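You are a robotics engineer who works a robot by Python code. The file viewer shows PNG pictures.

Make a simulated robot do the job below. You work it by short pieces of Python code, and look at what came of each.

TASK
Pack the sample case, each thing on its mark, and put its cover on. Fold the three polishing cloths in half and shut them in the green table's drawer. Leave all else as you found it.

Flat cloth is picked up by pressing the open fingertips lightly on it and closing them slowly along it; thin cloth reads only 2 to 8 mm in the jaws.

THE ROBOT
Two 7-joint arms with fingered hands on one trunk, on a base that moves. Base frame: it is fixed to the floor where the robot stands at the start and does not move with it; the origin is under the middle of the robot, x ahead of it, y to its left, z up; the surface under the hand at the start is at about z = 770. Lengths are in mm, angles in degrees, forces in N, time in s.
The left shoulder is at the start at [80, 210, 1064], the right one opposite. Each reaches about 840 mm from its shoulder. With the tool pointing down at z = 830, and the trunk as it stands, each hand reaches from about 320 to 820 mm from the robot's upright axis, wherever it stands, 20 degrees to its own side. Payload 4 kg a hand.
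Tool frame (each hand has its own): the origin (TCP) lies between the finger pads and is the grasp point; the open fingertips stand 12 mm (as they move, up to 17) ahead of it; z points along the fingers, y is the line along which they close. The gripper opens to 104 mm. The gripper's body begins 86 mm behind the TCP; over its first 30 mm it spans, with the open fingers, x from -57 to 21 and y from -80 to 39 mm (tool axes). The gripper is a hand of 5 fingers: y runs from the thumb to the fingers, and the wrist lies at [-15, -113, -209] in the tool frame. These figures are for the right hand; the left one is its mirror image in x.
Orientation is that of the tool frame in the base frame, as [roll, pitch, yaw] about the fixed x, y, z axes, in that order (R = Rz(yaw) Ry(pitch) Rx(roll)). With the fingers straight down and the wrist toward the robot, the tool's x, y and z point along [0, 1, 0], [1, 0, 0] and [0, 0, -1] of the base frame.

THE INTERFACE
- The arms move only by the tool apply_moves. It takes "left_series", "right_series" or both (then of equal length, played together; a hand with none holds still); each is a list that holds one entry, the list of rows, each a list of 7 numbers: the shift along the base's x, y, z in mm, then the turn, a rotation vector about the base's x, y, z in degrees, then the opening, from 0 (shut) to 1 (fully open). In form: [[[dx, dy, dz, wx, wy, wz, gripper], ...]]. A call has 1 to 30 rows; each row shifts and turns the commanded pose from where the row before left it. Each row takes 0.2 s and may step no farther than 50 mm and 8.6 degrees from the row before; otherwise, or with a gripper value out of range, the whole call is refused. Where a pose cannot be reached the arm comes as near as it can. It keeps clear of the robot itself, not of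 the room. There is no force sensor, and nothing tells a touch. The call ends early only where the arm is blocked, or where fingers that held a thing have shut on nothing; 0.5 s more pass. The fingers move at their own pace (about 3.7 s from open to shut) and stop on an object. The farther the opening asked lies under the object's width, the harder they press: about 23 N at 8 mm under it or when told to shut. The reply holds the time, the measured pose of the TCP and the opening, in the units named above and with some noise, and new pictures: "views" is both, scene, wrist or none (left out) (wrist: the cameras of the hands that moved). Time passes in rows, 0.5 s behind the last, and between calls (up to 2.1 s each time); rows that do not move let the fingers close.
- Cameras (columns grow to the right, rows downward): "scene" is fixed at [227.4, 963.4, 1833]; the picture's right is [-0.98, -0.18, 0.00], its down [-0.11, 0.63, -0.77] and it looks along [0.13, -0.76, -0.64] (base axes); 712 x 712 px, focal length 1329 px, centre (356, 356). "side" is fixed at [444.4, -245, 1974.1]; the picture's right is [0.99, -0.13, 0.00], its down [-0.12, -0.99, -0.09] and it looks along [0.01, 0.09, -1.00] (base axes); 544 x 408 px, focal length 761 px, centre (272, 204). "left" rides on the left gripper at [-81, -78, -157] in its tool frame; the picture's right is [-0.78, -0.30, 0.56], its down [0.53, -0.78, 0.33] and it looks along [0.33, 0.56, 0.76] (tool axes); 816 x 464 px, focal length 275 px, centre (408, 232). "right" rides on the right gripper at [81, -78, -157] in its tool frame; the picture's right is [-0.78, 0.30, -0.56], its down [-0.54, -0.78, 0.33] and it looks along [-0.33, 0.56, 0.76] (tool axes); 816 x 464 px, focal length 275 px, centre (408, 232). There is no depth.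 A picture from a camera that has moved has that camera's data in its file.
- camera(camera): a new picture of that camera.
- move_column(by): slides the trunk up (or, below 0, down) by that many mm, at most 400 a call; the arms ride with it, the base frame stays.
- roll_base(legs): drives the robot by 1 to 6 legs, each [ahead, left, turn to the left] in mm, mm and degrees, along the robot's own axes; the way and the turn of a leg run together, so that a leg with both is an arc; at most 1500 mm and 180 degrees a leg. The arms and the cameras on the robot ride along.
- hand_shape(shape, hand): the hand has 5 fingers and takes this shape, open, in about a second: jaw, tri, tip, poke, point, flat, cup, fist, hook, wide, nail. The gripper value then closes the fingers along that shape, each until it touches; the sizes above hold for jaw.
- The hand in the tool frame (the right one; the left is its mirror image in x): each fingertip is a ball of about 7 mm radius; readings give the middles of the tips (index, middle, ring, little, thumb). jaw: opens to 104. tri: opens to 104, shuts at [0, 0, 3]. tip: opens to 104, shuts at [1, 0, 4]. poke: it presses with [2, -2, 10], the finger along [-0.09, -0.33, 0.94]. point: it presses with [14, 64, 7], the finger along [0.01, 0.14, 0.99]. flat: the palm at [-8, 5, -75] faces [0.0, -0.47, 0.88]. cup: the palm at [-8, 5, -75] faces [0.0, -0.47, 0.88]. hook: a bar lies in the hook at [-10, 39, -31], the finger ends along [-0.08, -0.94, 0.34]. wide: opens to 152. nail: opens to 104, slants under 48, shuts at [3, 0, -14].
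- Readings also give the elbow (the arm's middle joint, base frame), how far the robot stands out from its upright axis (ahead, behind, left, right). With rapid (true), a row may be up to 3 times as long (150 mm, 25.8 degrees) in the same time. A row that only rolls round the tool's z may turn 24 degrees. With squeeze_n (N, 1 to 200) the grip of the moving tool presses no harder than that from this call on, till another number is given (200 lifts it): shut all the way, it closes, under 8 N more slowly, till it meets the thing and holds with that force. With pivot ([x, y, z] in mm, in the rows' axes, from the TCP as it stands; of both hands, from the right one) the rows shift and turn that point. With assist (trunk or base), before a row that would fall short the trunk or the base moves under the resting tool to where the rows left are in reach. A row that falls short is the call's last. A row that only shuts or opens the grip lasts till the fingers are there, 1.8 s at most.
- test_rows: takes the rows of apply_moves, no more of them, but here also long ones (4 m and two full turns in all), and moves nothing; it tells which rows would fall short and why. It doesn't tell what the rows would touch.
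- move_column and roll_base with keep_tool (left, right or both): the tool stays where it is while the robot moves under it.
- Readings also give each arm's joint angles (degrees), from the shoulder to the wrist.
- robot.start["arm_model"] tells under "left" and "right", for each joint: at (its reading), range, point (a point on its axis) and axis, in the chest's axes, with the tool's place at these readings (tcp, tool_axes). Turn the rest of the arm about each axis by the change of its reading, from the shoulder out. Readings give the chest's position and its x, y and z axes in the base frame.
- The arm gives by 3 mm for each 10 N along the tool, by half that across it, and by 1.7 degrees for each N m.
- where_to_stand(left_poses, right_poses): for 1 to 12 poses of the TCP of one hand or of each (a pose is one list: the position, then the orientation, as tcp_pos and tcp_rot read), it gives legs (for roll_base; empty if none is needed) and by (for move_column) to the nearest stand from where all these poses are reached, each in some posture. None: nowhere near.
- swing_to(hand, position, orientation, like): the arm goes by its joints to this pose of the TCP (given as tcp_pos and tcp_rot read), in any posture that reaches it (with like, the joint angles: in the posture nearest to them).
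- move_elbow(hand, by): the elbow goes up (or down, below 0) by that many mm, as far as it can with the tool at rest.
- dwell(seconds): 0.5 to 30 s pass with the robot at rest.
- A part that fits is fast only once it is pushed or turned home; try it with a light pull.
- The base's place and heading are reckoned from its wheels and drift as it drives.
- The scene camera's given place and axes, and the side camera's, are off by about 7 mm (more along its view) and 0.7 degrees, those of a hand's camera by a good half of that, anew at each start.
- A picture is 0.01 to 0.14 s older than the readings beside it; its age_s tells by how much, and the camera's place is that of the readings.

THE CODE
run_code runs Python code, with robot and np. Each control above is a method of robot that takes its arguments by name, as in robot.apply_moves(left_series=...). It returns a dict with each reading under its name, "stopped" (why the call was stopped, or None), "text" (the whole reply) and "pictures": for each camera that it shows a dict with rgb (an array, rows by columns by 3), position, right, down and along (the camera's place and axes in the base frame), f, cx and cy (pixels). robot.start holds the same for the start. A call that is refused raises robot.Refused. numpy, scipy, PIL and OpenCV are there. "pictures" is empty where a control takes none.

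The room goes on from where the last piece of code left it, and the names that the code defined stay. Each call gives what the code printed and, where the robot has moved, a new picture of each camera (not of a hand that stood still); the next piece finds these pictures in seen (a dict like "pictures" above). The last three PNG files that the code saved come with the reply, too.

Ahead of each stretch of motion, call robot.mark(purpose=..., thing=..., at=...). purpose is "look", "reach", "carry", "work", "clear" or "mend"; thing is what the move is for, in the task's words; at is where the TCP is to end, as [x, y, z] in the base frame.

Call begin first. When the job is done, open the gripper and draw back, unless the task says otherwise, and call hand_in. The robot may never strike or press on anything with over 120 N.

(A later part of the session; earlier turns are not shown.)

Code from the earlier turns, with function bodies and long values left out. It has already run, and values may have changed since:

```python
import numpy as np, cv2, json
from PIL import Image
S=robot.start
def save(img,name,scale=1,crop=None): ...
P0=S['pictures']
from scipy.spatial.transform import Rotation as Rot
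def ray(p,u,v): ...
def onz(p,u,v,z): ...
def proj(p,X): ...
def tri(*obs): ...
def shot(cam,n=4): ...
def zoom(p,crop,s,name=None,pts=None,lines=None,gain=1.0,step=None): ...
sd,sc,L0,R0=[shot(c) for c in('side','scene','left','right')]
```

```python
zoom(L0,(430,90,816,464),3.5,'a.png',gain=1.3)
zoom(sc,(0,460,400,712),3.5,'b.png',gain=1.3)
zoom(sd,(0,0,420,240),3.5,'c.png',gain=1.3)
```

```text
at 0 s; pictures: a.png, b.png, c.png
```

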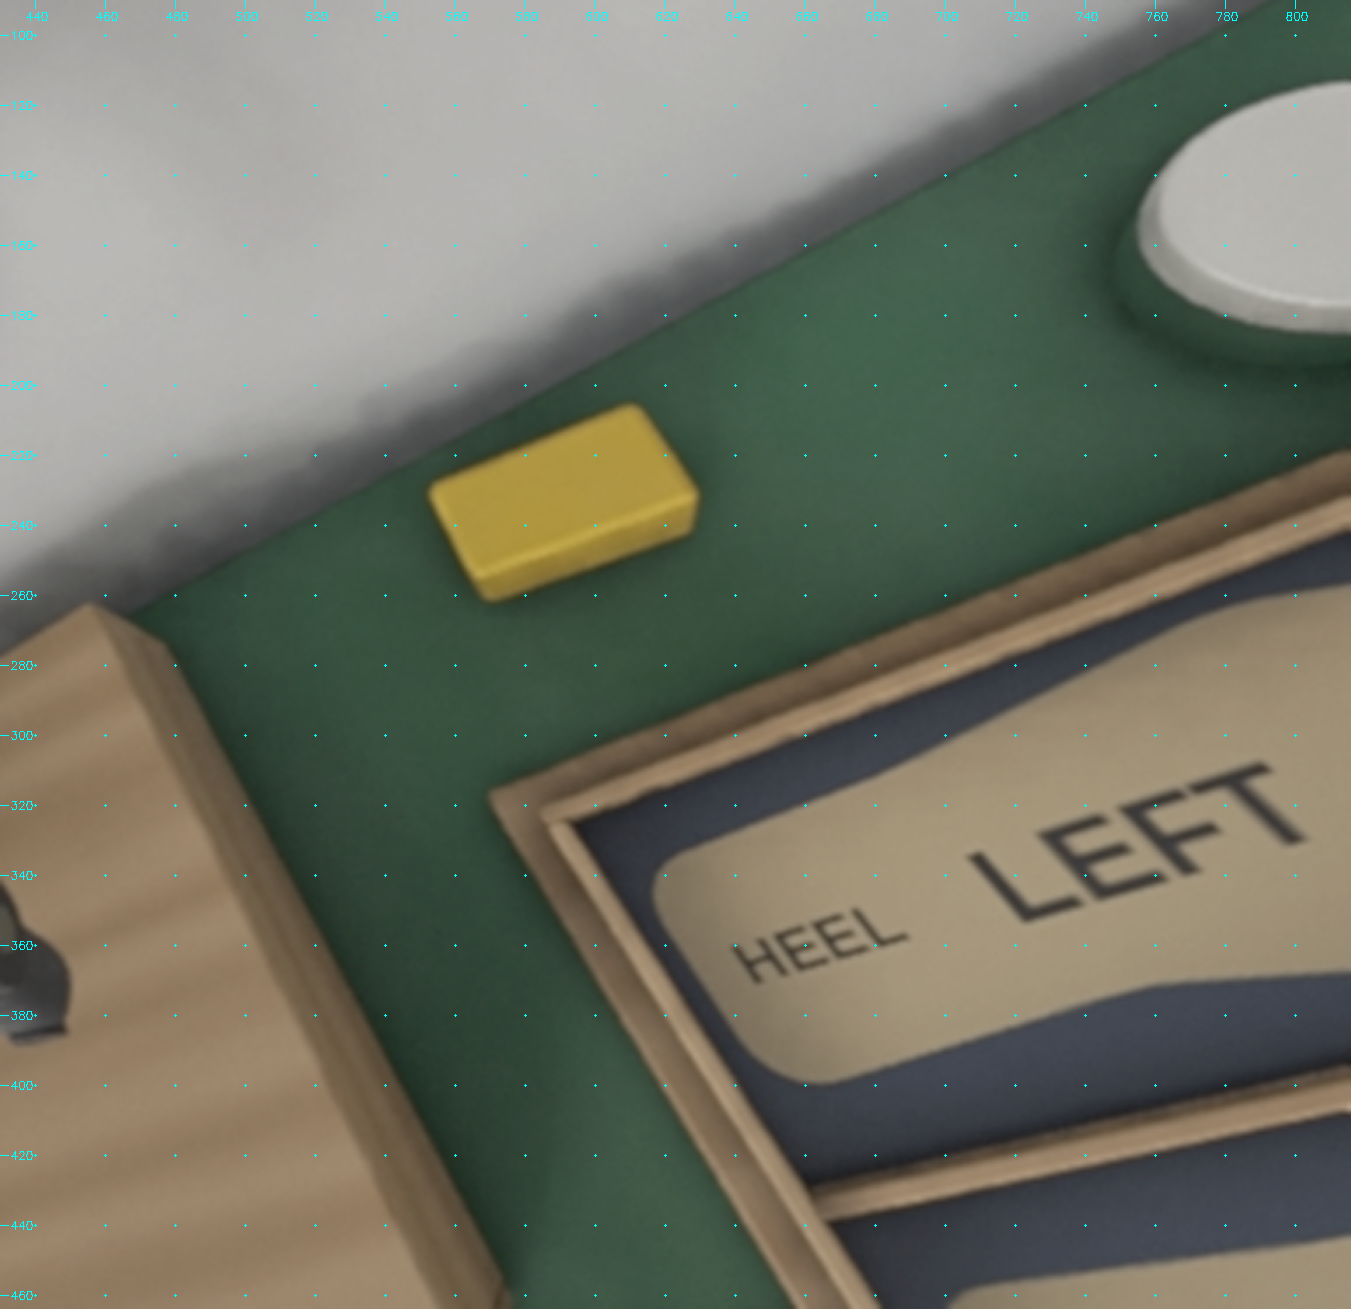

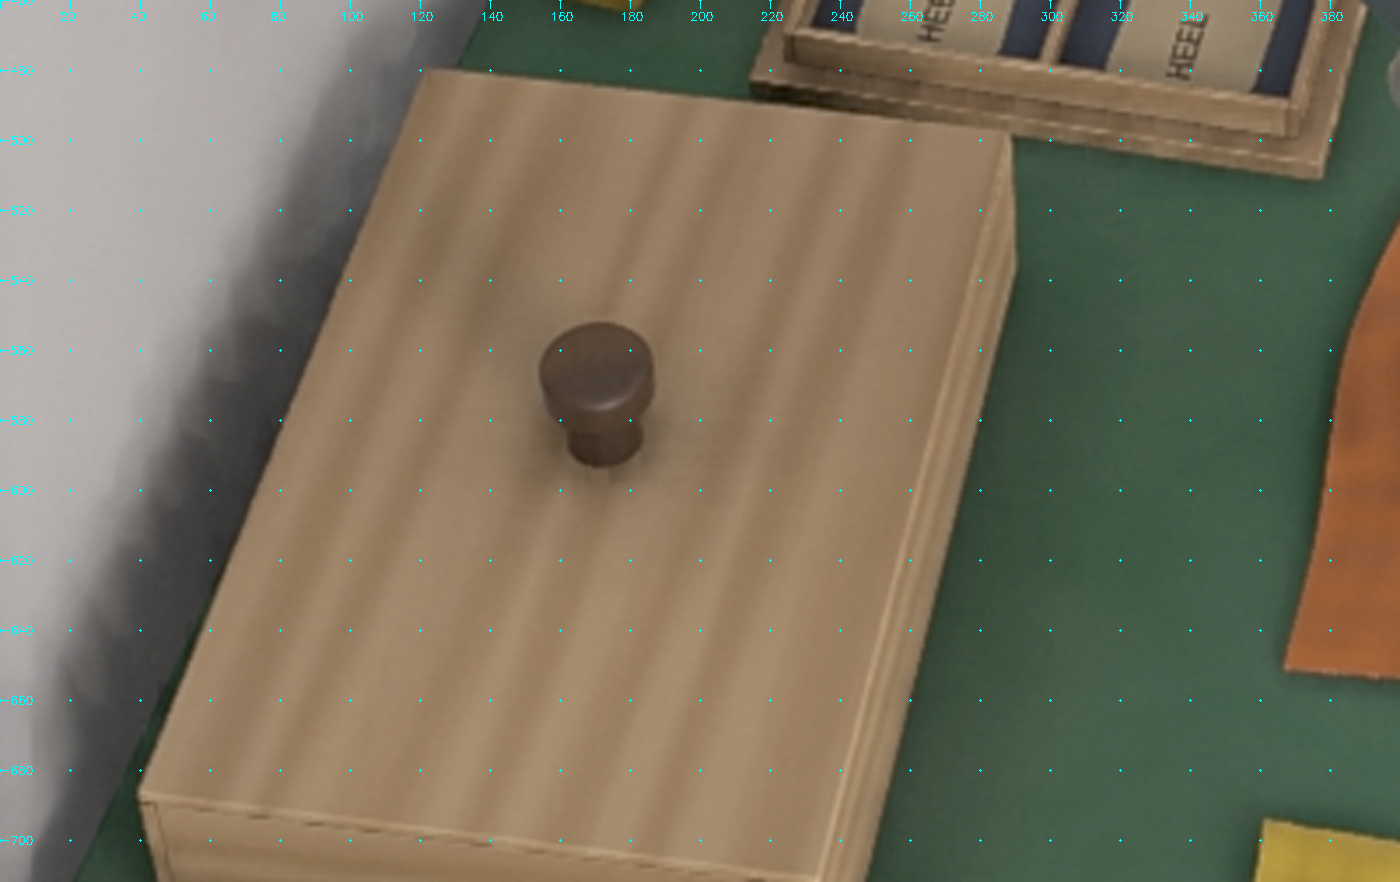

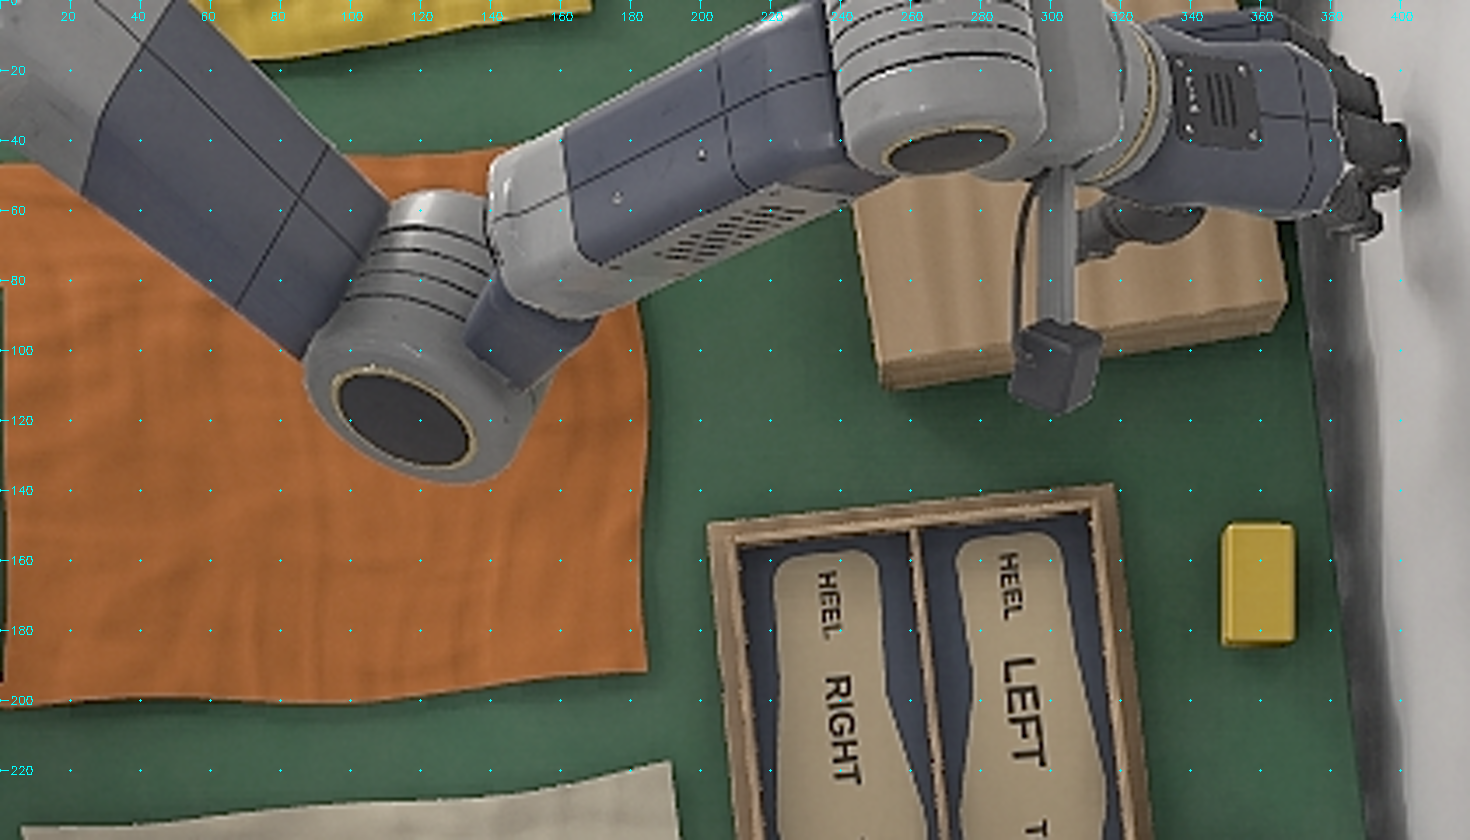

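```python
from scipy.optimize import least_squares
def Rtool(r): return Rot.from_euler('xyz',r,degrees=True).as_matrix()
CAL={c:np.zeros(6) for c in('side','scene','left','right')}
def cor(p,cal=None):
    c=(cal or CAL)[p['cam']]
    M=np.array([p['right'],p['down'],p['along']],float).T
    U,_,Vt=np.linalg.svd(M);M=U@Vt
    q=dict(p);q['position']=np.array(p['position'])+M@c[:3]
    M2=M@Rot.from_rotvec(np.radians(c[3:])).as_matrix()
    q['right'],q['down'],q['along']=M2.T
    return q
OBS={
'NL':[(sd,202,149.2),(sc,377.8,506.3)],
'FL':[(sd,318,138.2),(sc,214.2,482.4),(L0,569.3,316.3)],
'NR':[(sd,218,323.2),(sc,418.4,351.8),(R0,230.5,330.3)],
'FR':[(sd,337.2,311),(R0,333,188)],
'rFL':[(sd,313.8,142.3),(sc,224,468.8),(L0,584.3,322.3),(R0,81.5,6.3)],
'rFR':[(sd,331.5,306),(R0,327,182.3)],
'Lc':[(sd,287.6,188.5),(sc,281.5,443),(L0,723.5,352.5),(R0,117.5,96)],
'Lt':[(sd,295.6,188.4),(sc,270,441.5),(L0,707.5,333.7),(R0,130.5,89.6)],
'Tb':[(sd,289.6,215.8),(sc,290,417.6),(L0,802,330.3),(R0,167,129.5)],
'O1':[(sd,296.6,243.2),(sc,293.5,393.6),(R0,217,154)],
'O2':[(sd,244.4,248.4),(R0,146.5,212)],
'red':[(sd,242.4,292.6),(R0,215.6,264.6)],
'wht':[(sd,307.4,286),(R0,282,189)],
'b1':[(sd,284.8,356),(sc,352,297.4),(R0,349,265.2)],
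'b2':[(sd,297.7,356),(sc,336.5,292),(R0,359.5,250)],
'b3':[(sd,324.6,354.8),(sc,306,284),(R0,378,222)],
'cvFR':[(sd,367.4,85.6),(sc,121.4,479.6),(L0,455.5,262.3)],
'cvNR':[(sd,250.5,103.3),(sc,288.6,498.4)],
'cbFR':[(sd,363.4,94.5),(L0,477.5,274.3)],
'cbNR':[(sd,252,111.3),(sc,290.3,536.5)],
'yc':[(sd,169,2.6),(sc,361,694)],
'bc':[(sd,208,378.8),(sc,446.5,315.5),(R0,301,397)],
'tin':[(sd,358.6,261),(sc,228,352.6),(R0,301.3,120.6)],
'tc':[(sd,406.7,380),(R0,422.5,195.7)],
'knob':[(sc,170.3,564.5),(L0,361.5,411)],
}
def tipw(S,h,i): return np.array(S[h+'_tcp_pos'])+Rtool(S[h+'_tcp_rot'])@np.array(S[h+'_fingertips'][i])
FIX=[]
def BA(verbose=True):
    global CAL,PT
    names=list(OBS);cams=list(CAL)
    X0=np.array([tri(*[(cor(p),u,v) for p,u,v in OBS[n]])[0] for n in names])
    def f(x):
        cal={c:x[6*i:6*i+6] for i,c in enumerate(cams)};X=x[24:].reshape(-1,3);r=[];cache={}
        def C(p):
            if id(p) not in cache: cache[id(p)]=cor(p,cal)
            return cache[id(p)]
        for n,Xi in zip(names,X):
            for p,u,v in OBS[n]: r+=list((proj(C(p),Xi)-[u,v])/0.6)
        for p,u,v,Xi,s in FIX: r+=list((proj(C(p),Xi)-[u,v])/s)
        for c in cams:
            s=np.array([5,5,8,.5,.5,.5])*(1 if c in('side','scene') else .55);r+=list(cal[c]/s)
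        return np.array(r)
    s=least_squares(f,np.r_[np.concatenate([CAL[c] for c in cams]),X0.ravel()],loss='soft_l1',f_scale=2)
    CAL={c:s.x[6*i:6*i+6] for i,c in enumerate(cams)};PT=dict(zip(names,s.x[24:].reshape(-1,3)))
    print({c:[round(float(a),2) for a in CAL[c]] for c in cams},s.cost)
    if verbose:
        for n in names: print(n,PT[n],[round(float(np.linalg.norm(proj(cor(p),PT[n])-[u,v])),1) for p,u,v in OBS[n]])
BA()
T=np.array([tipw(S,h,i) for h in('left','right') for i in range(5)])
a=zoom(sc,(50,370,230,460),7,pts=proj(cor(sc),T),gain=1.6);b=zoom(sc,(300,160,480,250),7,pts=proj(cor(sc),T),gain=1.6)
Image.fromarray(np.vstack([a,b])).save('a.png')
a=zoom(L0,(320,180,470,400),5,pts=proj(cor(L0),T[:5]),gain=1.8);b=zoom(R0,(345,180,495,400),5,pts=proj(cor(R0),T[5:]),gain=1.8)
Image.fromarray(np.hstack([a,b])).save('b.png')
```

```text
{'side': [1.18, -3.08, 6.34, 0.44, 0.01, 0.66], 'scene': [1.02, 2.11, -4.16, 0.0, 0.69, 0.19], 'left': [0.55, -1.9, -3.56, -0.0, 0.06, -0.03], 'right': [-0.61, 0.47, -0.04, 0.32, -0.22, -0.12]} 14.58515706468846
NL [362.4 -29.9 782.1] [0.3, 0.2]
FL [547.4 -37.2 780.2] [0.5, 0.2, 0.4]
NR [ 352.8 -302.1  779.9] [0.3, 0.0, 0.2]
FR [ 537.6 -308.8  779.2] [0.2, 0.2]
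rFL [537.3 -45.5 794.6] [0.4, 0.3, 0.3, 0.2]
rFR [ 528.9 -299.1  794.5] [0.3, 0.2]
Lc [ 486.9 -110.6  781.8] [0.7, 0.6, 0.1, 0.2]
Lt [ 500.1 -111.2  781.5] [0.3, 0.3, 0.3, 0.2]
Tb [ 484.9 -153.6  781.3] [0.5, 0.7, 0.3, 0.4]
O1 [ 490.2 -196.9  781.7] [0.2, 0.4, 0.4]
O2 [ 408.5 -193.9  781.8] [0.2, 0.1]
red [ 395.6 -260.4  779.9] [0.5, 0.2]
wht [ 497.2 -264.2  780.4] [0.3, 0.2]
b1 [ 447.5 -363.3  806.8] [0.2, 0.4, 0.2]
b2 [ 467.1 -365.4  811.1] [0.2, 0.2, 0.1]
b3 [ 507.3 -368.9  816.3] [0.4, 0.3, 0.3]
cvFR [628.9  24.4 831.5] [0.5, 0.4, 0.1]
cvNR [449.   21.3 831.5] [0.4, 0.3]
cbFR [629.6  24.3 770. ] [0.4, 0.3]
cbNR [449.   21.4 773.2] [0.0, 0.0]
yc [340.8 213.7 781.1] [0.0, 0.0]
bc [ 326.1 -384.8  777.1] [0.2, 0.6, 0.3]
tin [ 578.8 -236.6  799.8] [0.6, 0.2, 0.6]
tc [ 629.3 -429.4  770.4] [0.3, 0.3]
knob [536.6 155.3 861.7] [0.1, 0.1]
at 0 s; pictures: a.png, b.png
```

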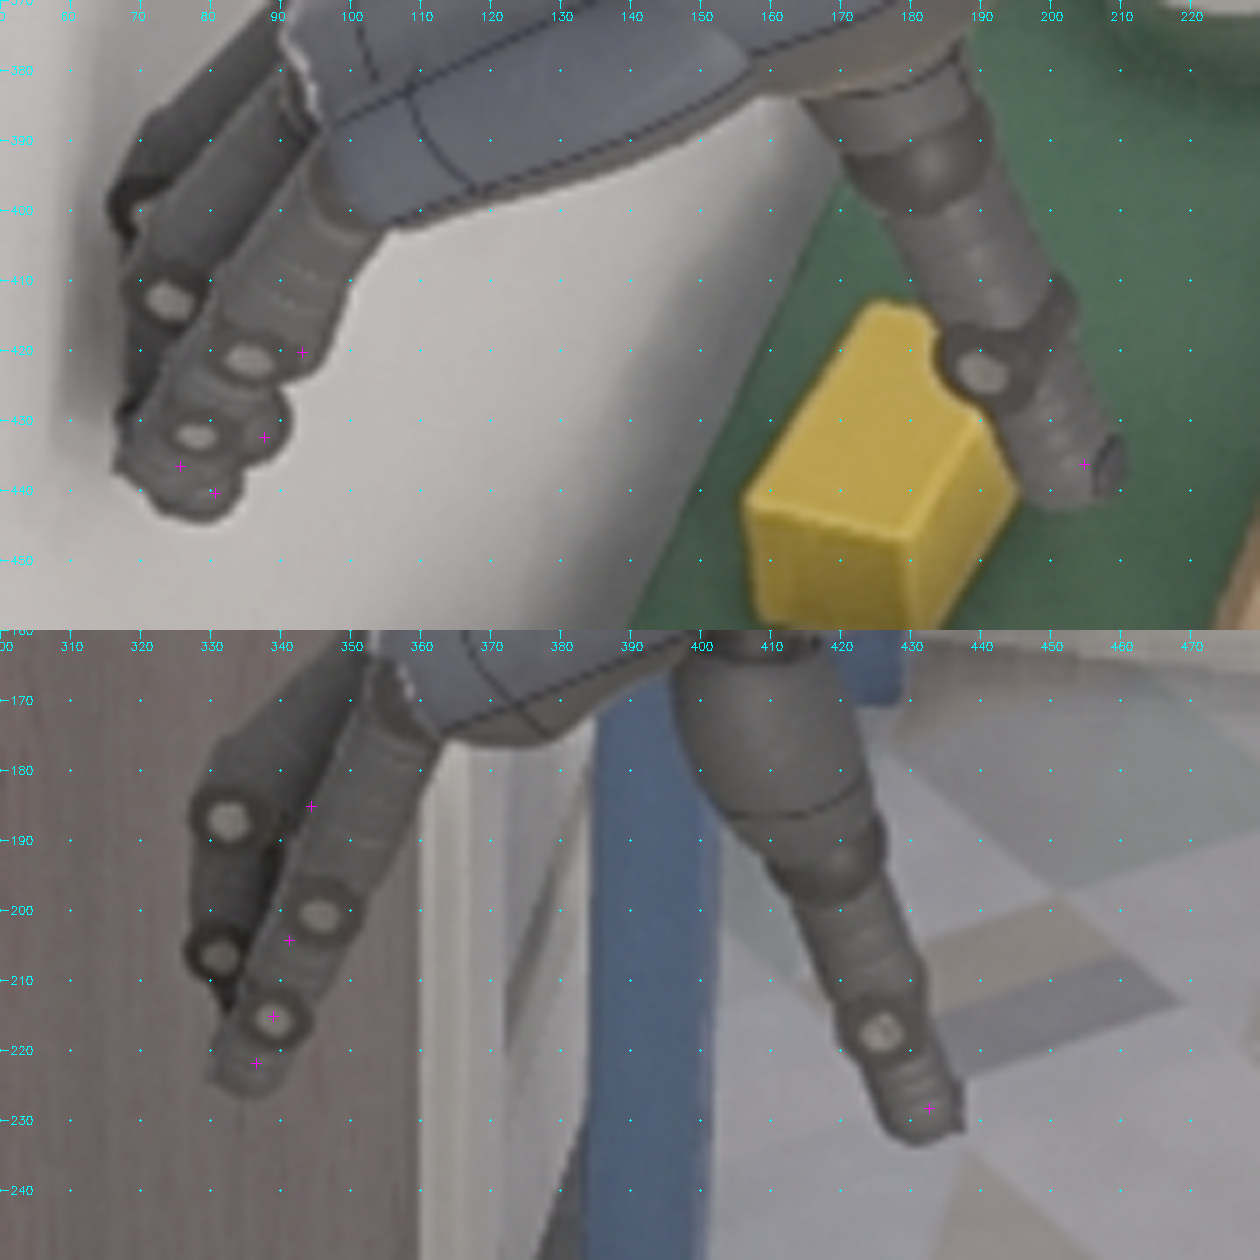

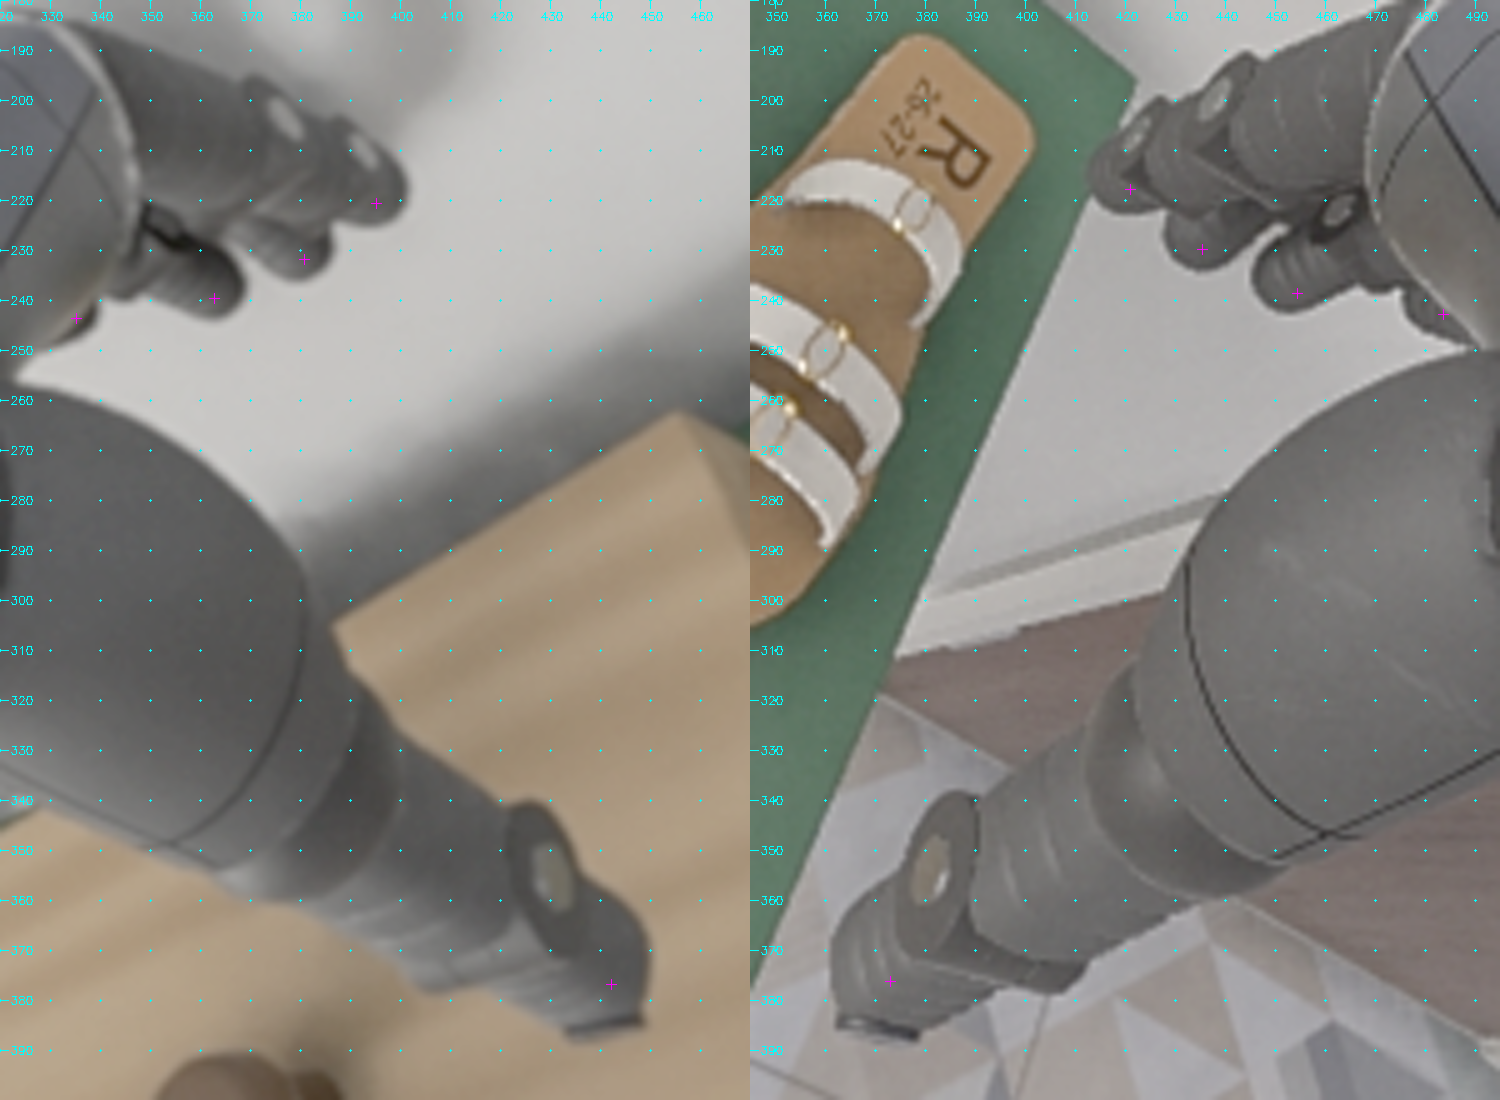

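```python
FIX=[(L0,394.3,217.5,T[0],1.2),(L0,379.5,229.7,T[1],1.2),(L0,362,237.3,T[2],1.2),(L0,440.5,375,T[4],1.5),
(R0,419.5,215.5,T[5],1.2),(R0,434.5,227.5,T[6],1.2),(R0,452,235.5,T[7],1.2),(R0,371,374.5,T[9],1.5),
(sc,203,436.5,T[4],1),(sc,431.3,228,T[9],1),(sc,335.5,221.5,T[5],1)]
BA()
def t3(*o): return tri(*[(cor(p),u,v) for p,u,v in o])
def z3(p,u,v,z): return onz(cor(p),u,v,z)
print('divider T',t3((sd,272.8,268.5),(R0,222,202)))
print('divider T2',t3((sd,260.2,270),(R0,207,216)), t3((sd,286.2,267),(R0,237,187)))
print('sponge top',t3((sd,350.6,149.3),(sc,179,447),(L0,566.5,254.5)),t3((sd,370.3,149.3),(sc,156,441),(L0,552,229)),t3((sd,350.6,183.3),(L0,630,230.5),(R0,201,40)),t3((sd,370.3,183.3),(L0,611,204),(R0,223,33),(sc,174,412.5)))
print('sponge bottom',t3((sc,181,464),(L0,569,262.5)),t3((R0,201.5,60),(L0,628.5,242)))
print('R letter',t3((sd,352.5,357),(R0,386,210.5)))
for n,(u,v) in dict(y1=(264.3,273.8),y2=(282.6,272.4),y3=(285.6,305),y4=(267.4,306.6),Rheel=(235.5,157.3),Rtoe=(246,265),Lheel=(287.6,152.2),Ltoe=(293,260.4),Rw1=(223,199),Rw2=(253,198),Lw1=(278,196),Lw2=(308.6,193),Rb1=(222,232),Rb2=(265,238),Lb1=(274.4,232),Lb2=(316,227)).items(): print(n,z3(sd,u,v,781))
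for n,(u,v) in dict(toe=(261,357),heel=(371.6,352),h1=(362,336.6),h2=(362,369),w1=(324,335.6),w2=(324,369.5),b1=(292,332.2)).items(): print('sandal',n,z3(sd,u,v,782))
print('tin r',z3(sd,341.3,261,800),z3(sd,376,261,800))
print('wall', z3(R0,500,250,0),z3(R0,380,310,0),z3(R0,700,232,0),z3(sc,362,290,0))
zoom(R0,(290,170,430,320),8,'a.png',gain=1.4)
zoom(sd,(320,360,460,408),8,'b.png',gain=1.4)
```

```text
{'side': [0.79, -3.0, 4.0, 0.38, -0.03, 0.56], 'scene': [3.95, 1.82, -5.12, -0.01, 0.64, 0.12], 'left': [0.97, -0.58, -3.64, -0.06, 0.21, -0.21], 'right': [0.96, 2.11, 0.03, 0.26, -0.39, -0.21]} 18.950434340895153
NL [360.5 -30.9 781.2] [0.3, 0.2]
FL [545.8 -37.8 779.3] [0.5, 0.2, 0.4]
NR [ 351.3 -303.8  778.6] [0.4, 0.1, 0.1]
FR [ 536.6 -310.2  777.9] [0.2, 0.2]
rFL [535.9 -46.2 793.7] [0.4, 0.3, 0.5, 0.3]
rFR [ 527.9 -300.6  793.4] [0.3, 0.2]
Lc [ 485.5 -111.5  780.8] [0.7, 0.7, 0.1, 0.2]
Lt [ 498.6 -112.1  780.5] [0.3, 0.3, 0.3, 0.2]
Tb [ 483.6 -154.6  780.3] [0.4, 0.7, 0.4, 0.4]
O1 [ 488.9 -198.1  780.6] [0.2, 0.4, 0.4]
O2 [ 406.9 -195.2  781. ] [0.1, 0.1]
red [ 394.2 -261.9  778.9] [0.5, 0.2]
wht [ 496.  -265.6  779.2] [0.3, 0.2]
b1 [ 446.4 -365.2  805.5] [0.2, 0.4, 0.3]
b2 [ 466.1 -367.1  809.8] [0.2, 0.2, 0.1]
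b3 [ 506.4 -370.6  815.1] [0.4, 0.3, 0.4]
cvFR [627.3  24.  830.7] [0.4, 0.4, 0.2]
cvNR [447.2  20.6 830.7] [0.4, 0.3]
cbFR [628.4  24.1 767.6] [0.4, 0.3]
cbNR [447.3  20.7 772.3] [0.0, 0.0]
yc [338.6 213.2 780.4] [0.1, 0.1]
bc [ 324.7 -387.   775.6] [0.3, 0.7, 0.4]
tin [ 577.8 -237.8  798.7] [0.6, 0.2, 0.6]
tc [ 628.9 -431.1  768.5] [0.3, 0.3]
knob [534.8 154.6 860.7] [0.2, 0.2]
divider T (array([ 446.4, -232. ,  783.8]), [0.0, 0.0])
divider T2 (array([ 426.8, -231.6,  786.5]), [0.1, 0.1]) (array([ 467.4, -232.6,  784.7]), [0.1, 0.1])
sponge top (array([591.5, -65.8, 799.9]), [0.4, 0.5, 0.5]) (array([620.2, -69.8, 800.4]), [1.2, 0.5, 0.8]) (array([ 583.8, -117.5,  800.3]), [0.8, 0.8, 0.7]) (array([ 613.2, -121.3,  799.1]), [1.0, 0.1, 1.0, 0.1])
sponge bottom (array([591.3, -65.4, 773.4]), [0.4, 0.4]) (array([ 583.1, -116.7,  774.2]), [0.3, 0.3])
R letter (array([ 549.4, -382.4,  785.5]), [0.1, 0.1])
y1 [ 432.2 -238.3  781. ]
y2 [ 460.7 -240.   781. ]
y3 [ 458.5 -290.5  781. ]
y4 [ 430.2 -289.1  781. ]
Rheel [411.7 -50.8 781. ]
Rtoe [ 405.8 -221.   781. ]
Lheel [494.3 -53.8 781. ]
Ltoe [ 479.3 -223.8  781. ]
Rw1 [ 383.6 -113.7  781. ]
Rw2 [ 430.5 -118.5  781. ]
Lw1 [ 469.8 -120.7  781. ]
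Lw2 [ 518.1 -122.4  781. ]
Rb1 [ 375.4 -164.9  781. ]
Rb2 [ 440.8 -183.3  781. ]
Lb1 [ 456.6 -176.   781. ]
Lb2 [ 522.1 -177.   781. ]
sandal toe [ 410.2 -364.   782. ]
sandal heel [ 579.9 -379.4  782. ]
sandal h1 [ 568.7 -354.2  782. ]
sandal h2 [ 561.5 -402.9  782. ]
sandal w1 [ 510.8 -344.8  782. ]
sandal w2 [ 503.5 -395.8  782. ]
sandal b1 [ 462.6 -333.1  782. ]
tin r [ 552.  -234.9  800. ] [ 604.7 -242.1  800. ]
wall [ 1411.1 -1413.1     0. ] [ 688.8 -769.5    0. ] [ 5596.8 -7264.7     0. ] [  602.6 -1439.2     0. ]
at 0 s; pictures: a.png, b.png
```

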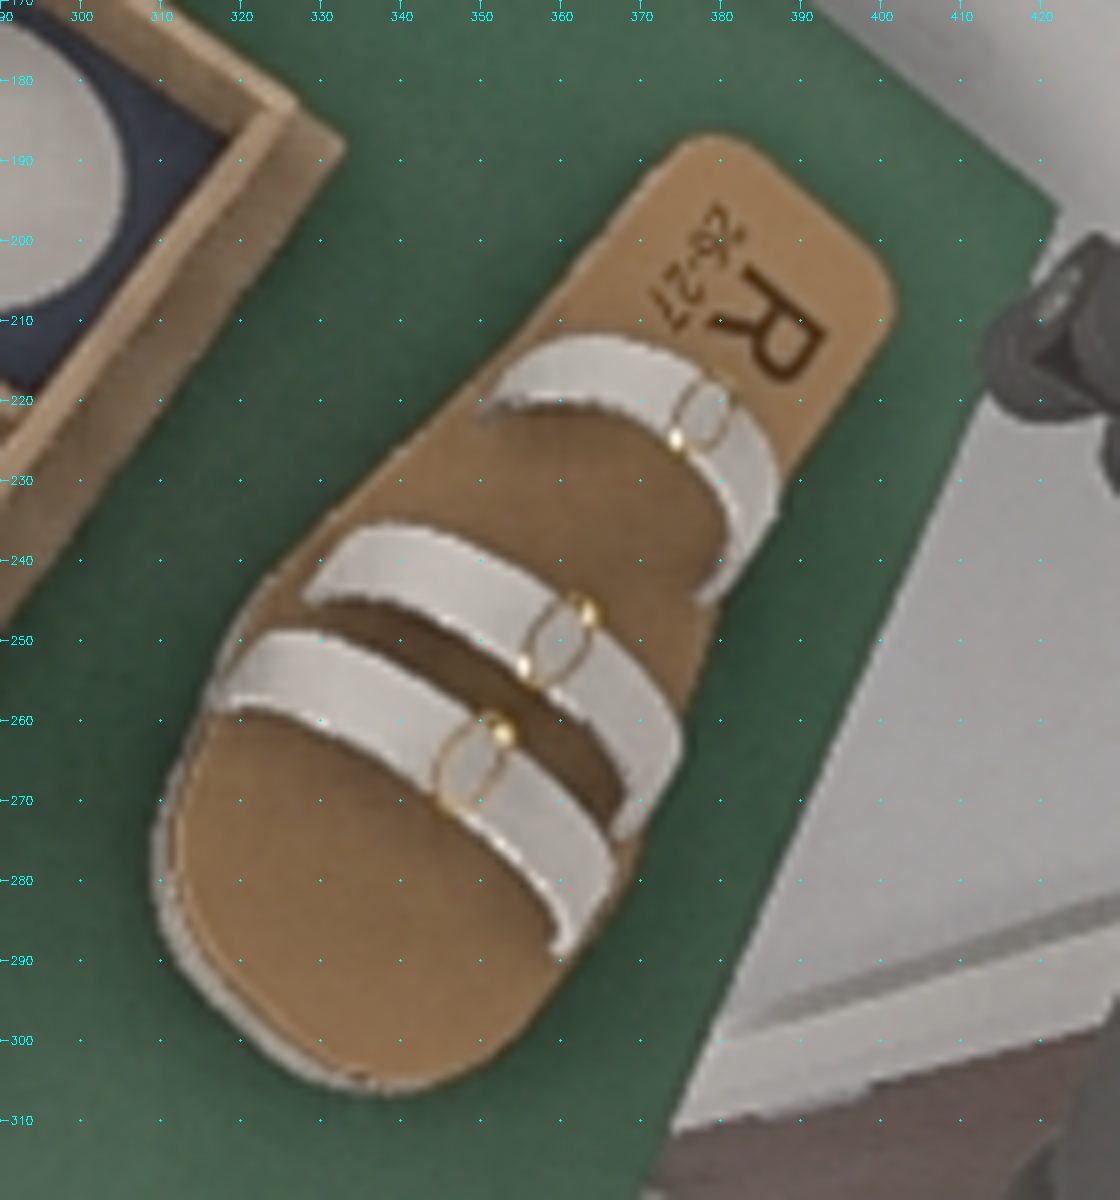

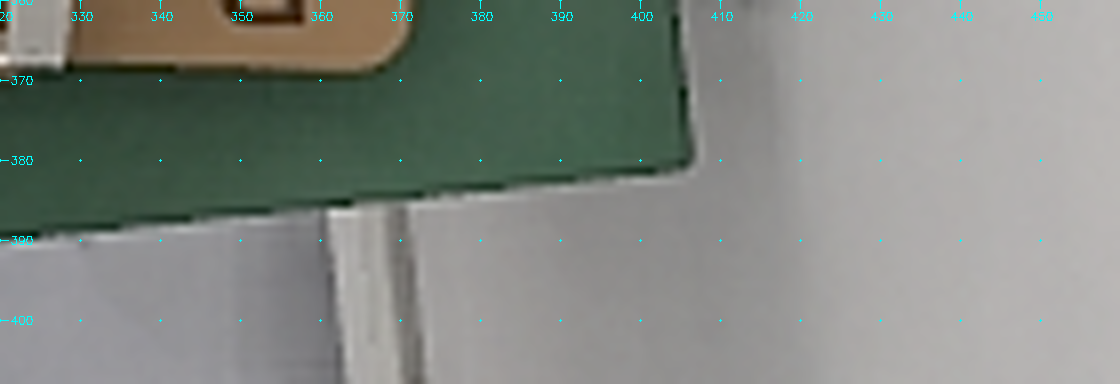

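```python
print('baseboard',z3(sd,361,386,0),z3(sd,363,408,0),z3(sd,371,386,90))
from scipy.ndimage import gaussian_filter1d
ST=dict(S); CMD={}
def RY(yaw,tilt=0,roll=0):
    # tilt>0: fingers lean toward tool +y ; roll>0: fingers lean toward tool +x
    return Rot.from_euler('xyz',[180,0,yaw],degrees=True)*Rot.from_euler('x',-tilt,degrees=True)*Rot.from_euler('y',roll,degrees=True)
def meas(h): return np.array(ST[h+'_tcp_pos']),Rot.from_euler('xyz',ST[h+'_tcp_rot'],degrees=True)
def sync(h=None):
    for k in([h] if h else('left','right')):
        p,r=meas(k);CMD[k]=[p,r,CMD[k][2] if k in CMD else 1.0]
sync()
def upd(r,show=True,hands=('left','right')):
    ST.update({k:v for k,v in r.items() if k not in('pictures','text')})
    if r.get('stopped'): print('STOPPED:',r['stopped'])
    if show:
        for h in hands: print(h,ST[h+'_tcp_pos'],ST[h+'_tcp_rot'],'w',ST[h+'_grip_width'],'elb',ST[h+'_elbow'],'q',ST[h+'_joint angles'])
        print('t',ST['clock'],'chest',ST['chest position'],'base',ST['robot x, y, heading'])
    return r
def W(p=None,r=None,g=None,v=42,blend=25): return dict(p=p,r=r,g=g,v=v,blend=blend)
def dense(h,wps,start=None,w=7.5):
    p,r,g=start or CMD[h];Ps=[p];Rs=[r];Gs=[g];Ts=[0.];t=0
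    for k in wps:
        p2=p if k['p'] is None else np.array(k['p'],float);r2=r if k['r'] is None else k['r'];g2=g if k['g'] is None else k['g']/104
        d=max(np.linalg.norm(p2-p)/k['v'],np.degrees((r2*r.inv()).magnitude())/w,0.3)
        t+=d;Ps.append(p2);Rs.append(r2);Gs.append(g2);Ts.append(t);p,r,g=p2,r2,g2
    return np.array(Ts),np.array(Ps),Rs,np.array(Gs)
def rows_of(h,wps,n=None,start=None,sig=0.6):
    from scipy.spatial.transform import Slerp
    Ts,Ps,Rs,Gs=dense(h,wps,start)
    need=int(np.ceil(Ts[-1]+3*sig-1e-6));n=n or need
    Ts=Ts*(n-3*sig)/Ts[-1]+1.5*sig
    tt=np.arange(-3*20,(n+3)*20+1)/20.;tc=np.clip(tt,Ts[0],Ts[-1])
    Pd=np.stack([np.interp(tc,Ts,Ps[:,i]) for i in range(3)],1)
    Q=Slerp(Ts,Rot.concatenate(Rs))(tc).as_quat()
    for i in range(1,len(Q)):
        if Q[i]@Q[i-1]<0:Q[i]*=-1
    if sig>0: Pd=gaussian_filter1d(Pd,sig*20,axis=0,mode='nearest');Q=gaussian_filter1d(Q,sig*20,axis=0,mode='nearest')
    idx=60+20*np.arange(n+1);Pn=Pd[idx];Rn=list(Rot.from_quat(Q[idx]))
    Pn[0]=Ps[0];Pn[-1]=Ps[-1];Rn[0]=Rs[0];Rn[-1]=Rs[-1]
    G=np.interp(np.clip(np.arange(n+1)+0.5,Ts[0],Ts[-1]),Ts,Gs);G[-1]=Gs[-1]
    rows=[[*map(float,Pn[i+1]-Pn[i]),*map(float,np.degrees((Rn[i+1]*Rn[i].inv()).as_rotvec())),float(np.clip(G[i+1],0,1))] for i in range(n)]
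    return rows,[Ps[-1],Rs[-1],Gs[-1]]
def mk(left=None,right=None,sig=0.6):
    D={h:w for h,w in(('left',left),('right',right)) if w}
    n=max(len(rows_of(h,w,sig=sig)[0]) for h,w in D.items())
    return {h:rows_of(h,w,n,sig=sig) for h,w in D.items()}
def test(left=None,right=None):
    D=mk(left,right);print('rows',[len(v[0]) for v in D.values()])
    r=robot.test_rows(**{h+'_series':[v[0][:30]] for h,v in D.items()});print(r['text']);return r
def go(left=None,right=None,sig=0.6,show=True,**kw):
    D=mk(left,right,sig);n=len(next(iter(D.values()))[0])
    for a in range(0,n,30):
        r=robot.apply_moves(**{h+'_series':[v[0][a:a+30]] for h,v in D.items()},**kw)
        if r.get('stopped'): break
    upd(r,show,list(D))
    for h,v in D.items():
        CMD[h]=v[1]
        e=meas(h)[0]-CMD[h][0];a=np.degrees((meas(h)[1]*CMD[h][1].inv()).magnitude())
        if np.linalg.norm(e)>1.5 or a>1: print(h,'err',e,round(a,1))
        if r.get('stopped'): sync(h)
    return r
def grip(left=None,right=None,n=1,**kw):
    D={h:g for h,g in(('left',left),('right',right)) if g is not None}
    r=robot.apply_moves(**{h+'_series':[[[0,0,0,0,0,0,g/104]]*n] for h,g in D.items()},**kw)
    for h,g in D.items(): CMD[h][2]=g/104
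    upd(r,True,list(D))
    for h in D: print(ST[h+'_fingertips'])
    return r
r=test(right=[W([506,-370,850],RY(-5)),W([506,-370,794])]);print(r.keys())
r=test(left=[W([520,400,930],RY(180)),W([520,400,794])])
```

```text
baseboard [ 629.1 -550.7    0. ] [ 626.1 -605.6    0. ] [ 644.7 -539.9   90. ]
rows [16]
every row is in reach
right fingertips at the last pose, as now bent (base frame): [[506.0, -427.0, 792.0], [489.0, -427.0, 791.0], [472.0, -426.0, 796.0], [457.0, -422.0, 815.0], [510.0, -310.0, 793.0]]
dict_keys(['stopped', 'text', 'every row is in reach', 'right fingertips at the last pose, as now bent (base frame)', 'pictures'])
rows [18]
every row is in reach
left fingertips at the last pose, as now bent (base frame): [[525.0, 459.0, 792.0], [508.0, 460.0, 791.0], [491.0, 461.0, 795.0], [476.0, 458.0, 814.0], [519.0, 342.0, 793.0]]
at 0 s; pictures: scene, side
```

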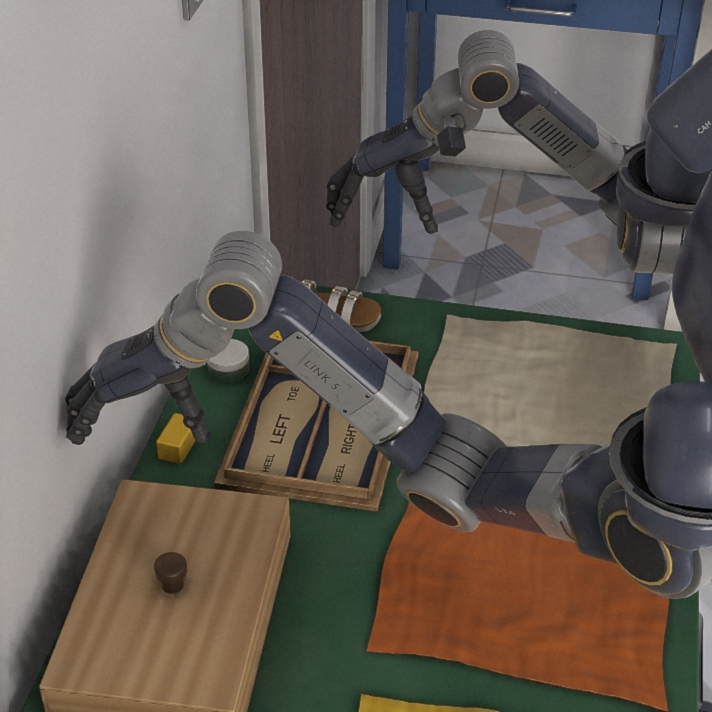

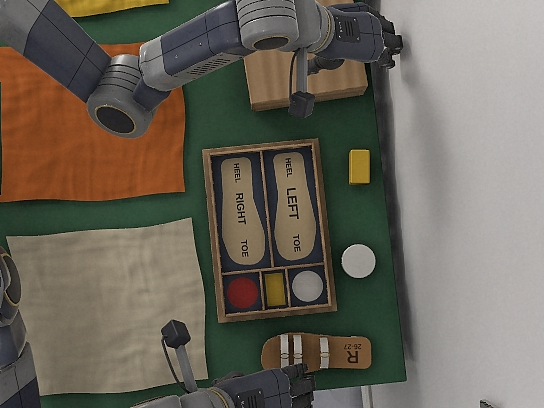

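```python
robot.mark(purpose='reach',thing='the right and left sandals',at=[506,-370,850])
upd(robot.move_column(by=120));sync()
upd(robot.hand_shape(shape='tri',hand='right'),False);print(ST['right_fingertips'],ST['right_grip_width'])
go(left=[W([520,200,1010],RY(125)),W([500,380,940],RY(175))],right=[W([470,-375,940],RY(35),85),W([505,-370,860],RY(-5.2),68)])
print(ST['right_fingertips'])
L1,R1,sd1,sc1=[shot(c,3) for c in('left','right','side','scene')]
zoom(L1,(0,0,816,464),2,'a.png',gain=1.2)
zoom(R1,(250,150,600,464),4,'b.png',gain=1.3)
```

```text
left [589.2, 35.7, 1041.6] [-179.8, -0.1, 90.0] w 103.7 elb [271.0, 36.0, 1031.0] q [-40.2, 62.6, 28.5, 81.3, -35.7, -97.6, -0.9]
right [410.0, -379.3, 1035.0] [-179.9, -0.2, 89.8] w 103.7 elb [90.0, -473.0, 1040.0] q [84.3, 63.4, -53.2, 115.2, 66.2, -96.5, 12.4]
t 2.0 chest [2.8, -2.0, 1184.2] base [2.7, 0.9, 0.1]
[[9.5, 57.5, 2.9], [-8.9, 59.0, 3.4], [-25.0, -6.8, -49.7], [-36.5, -8.9, -55.8], [0.3, -60.2, 2.3]] 102.2
left [499.4, 381.6, 941.2] [179.8, 0.0, 175.1] w 103.7 elb [277.0, 126.0, 972.0] q [-19.4, 48.1, 41.8, 89.7, -64.9, -97.2, 41.2]
right [504.5, -368.9, 861.3] [179.9, 0.4, -5.0] w 67.1 elb [242.0, -404.0, 1021.0] q [45.7, 58.2, -74.3, 79.8, 21.4, -115.3, 112.1]
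t 7.2 chest [3.4, -0.7, 1183.6] base [2.7, 0.9, 0.1]
left err [-0.6  1.6  1.2] 0.2
right err [-0.5  1.1  1.3] 0.5
[[8.9, 41.6, 3.8], [-8.8, 41.0, 3.9], [-25.3, -7.7, -54.8], [-35.3, -7.6, -62.5], [0.0, -41.7, 3.0]]
at 7 s; pictures: scene, right, left, side, a.png, b.png
```

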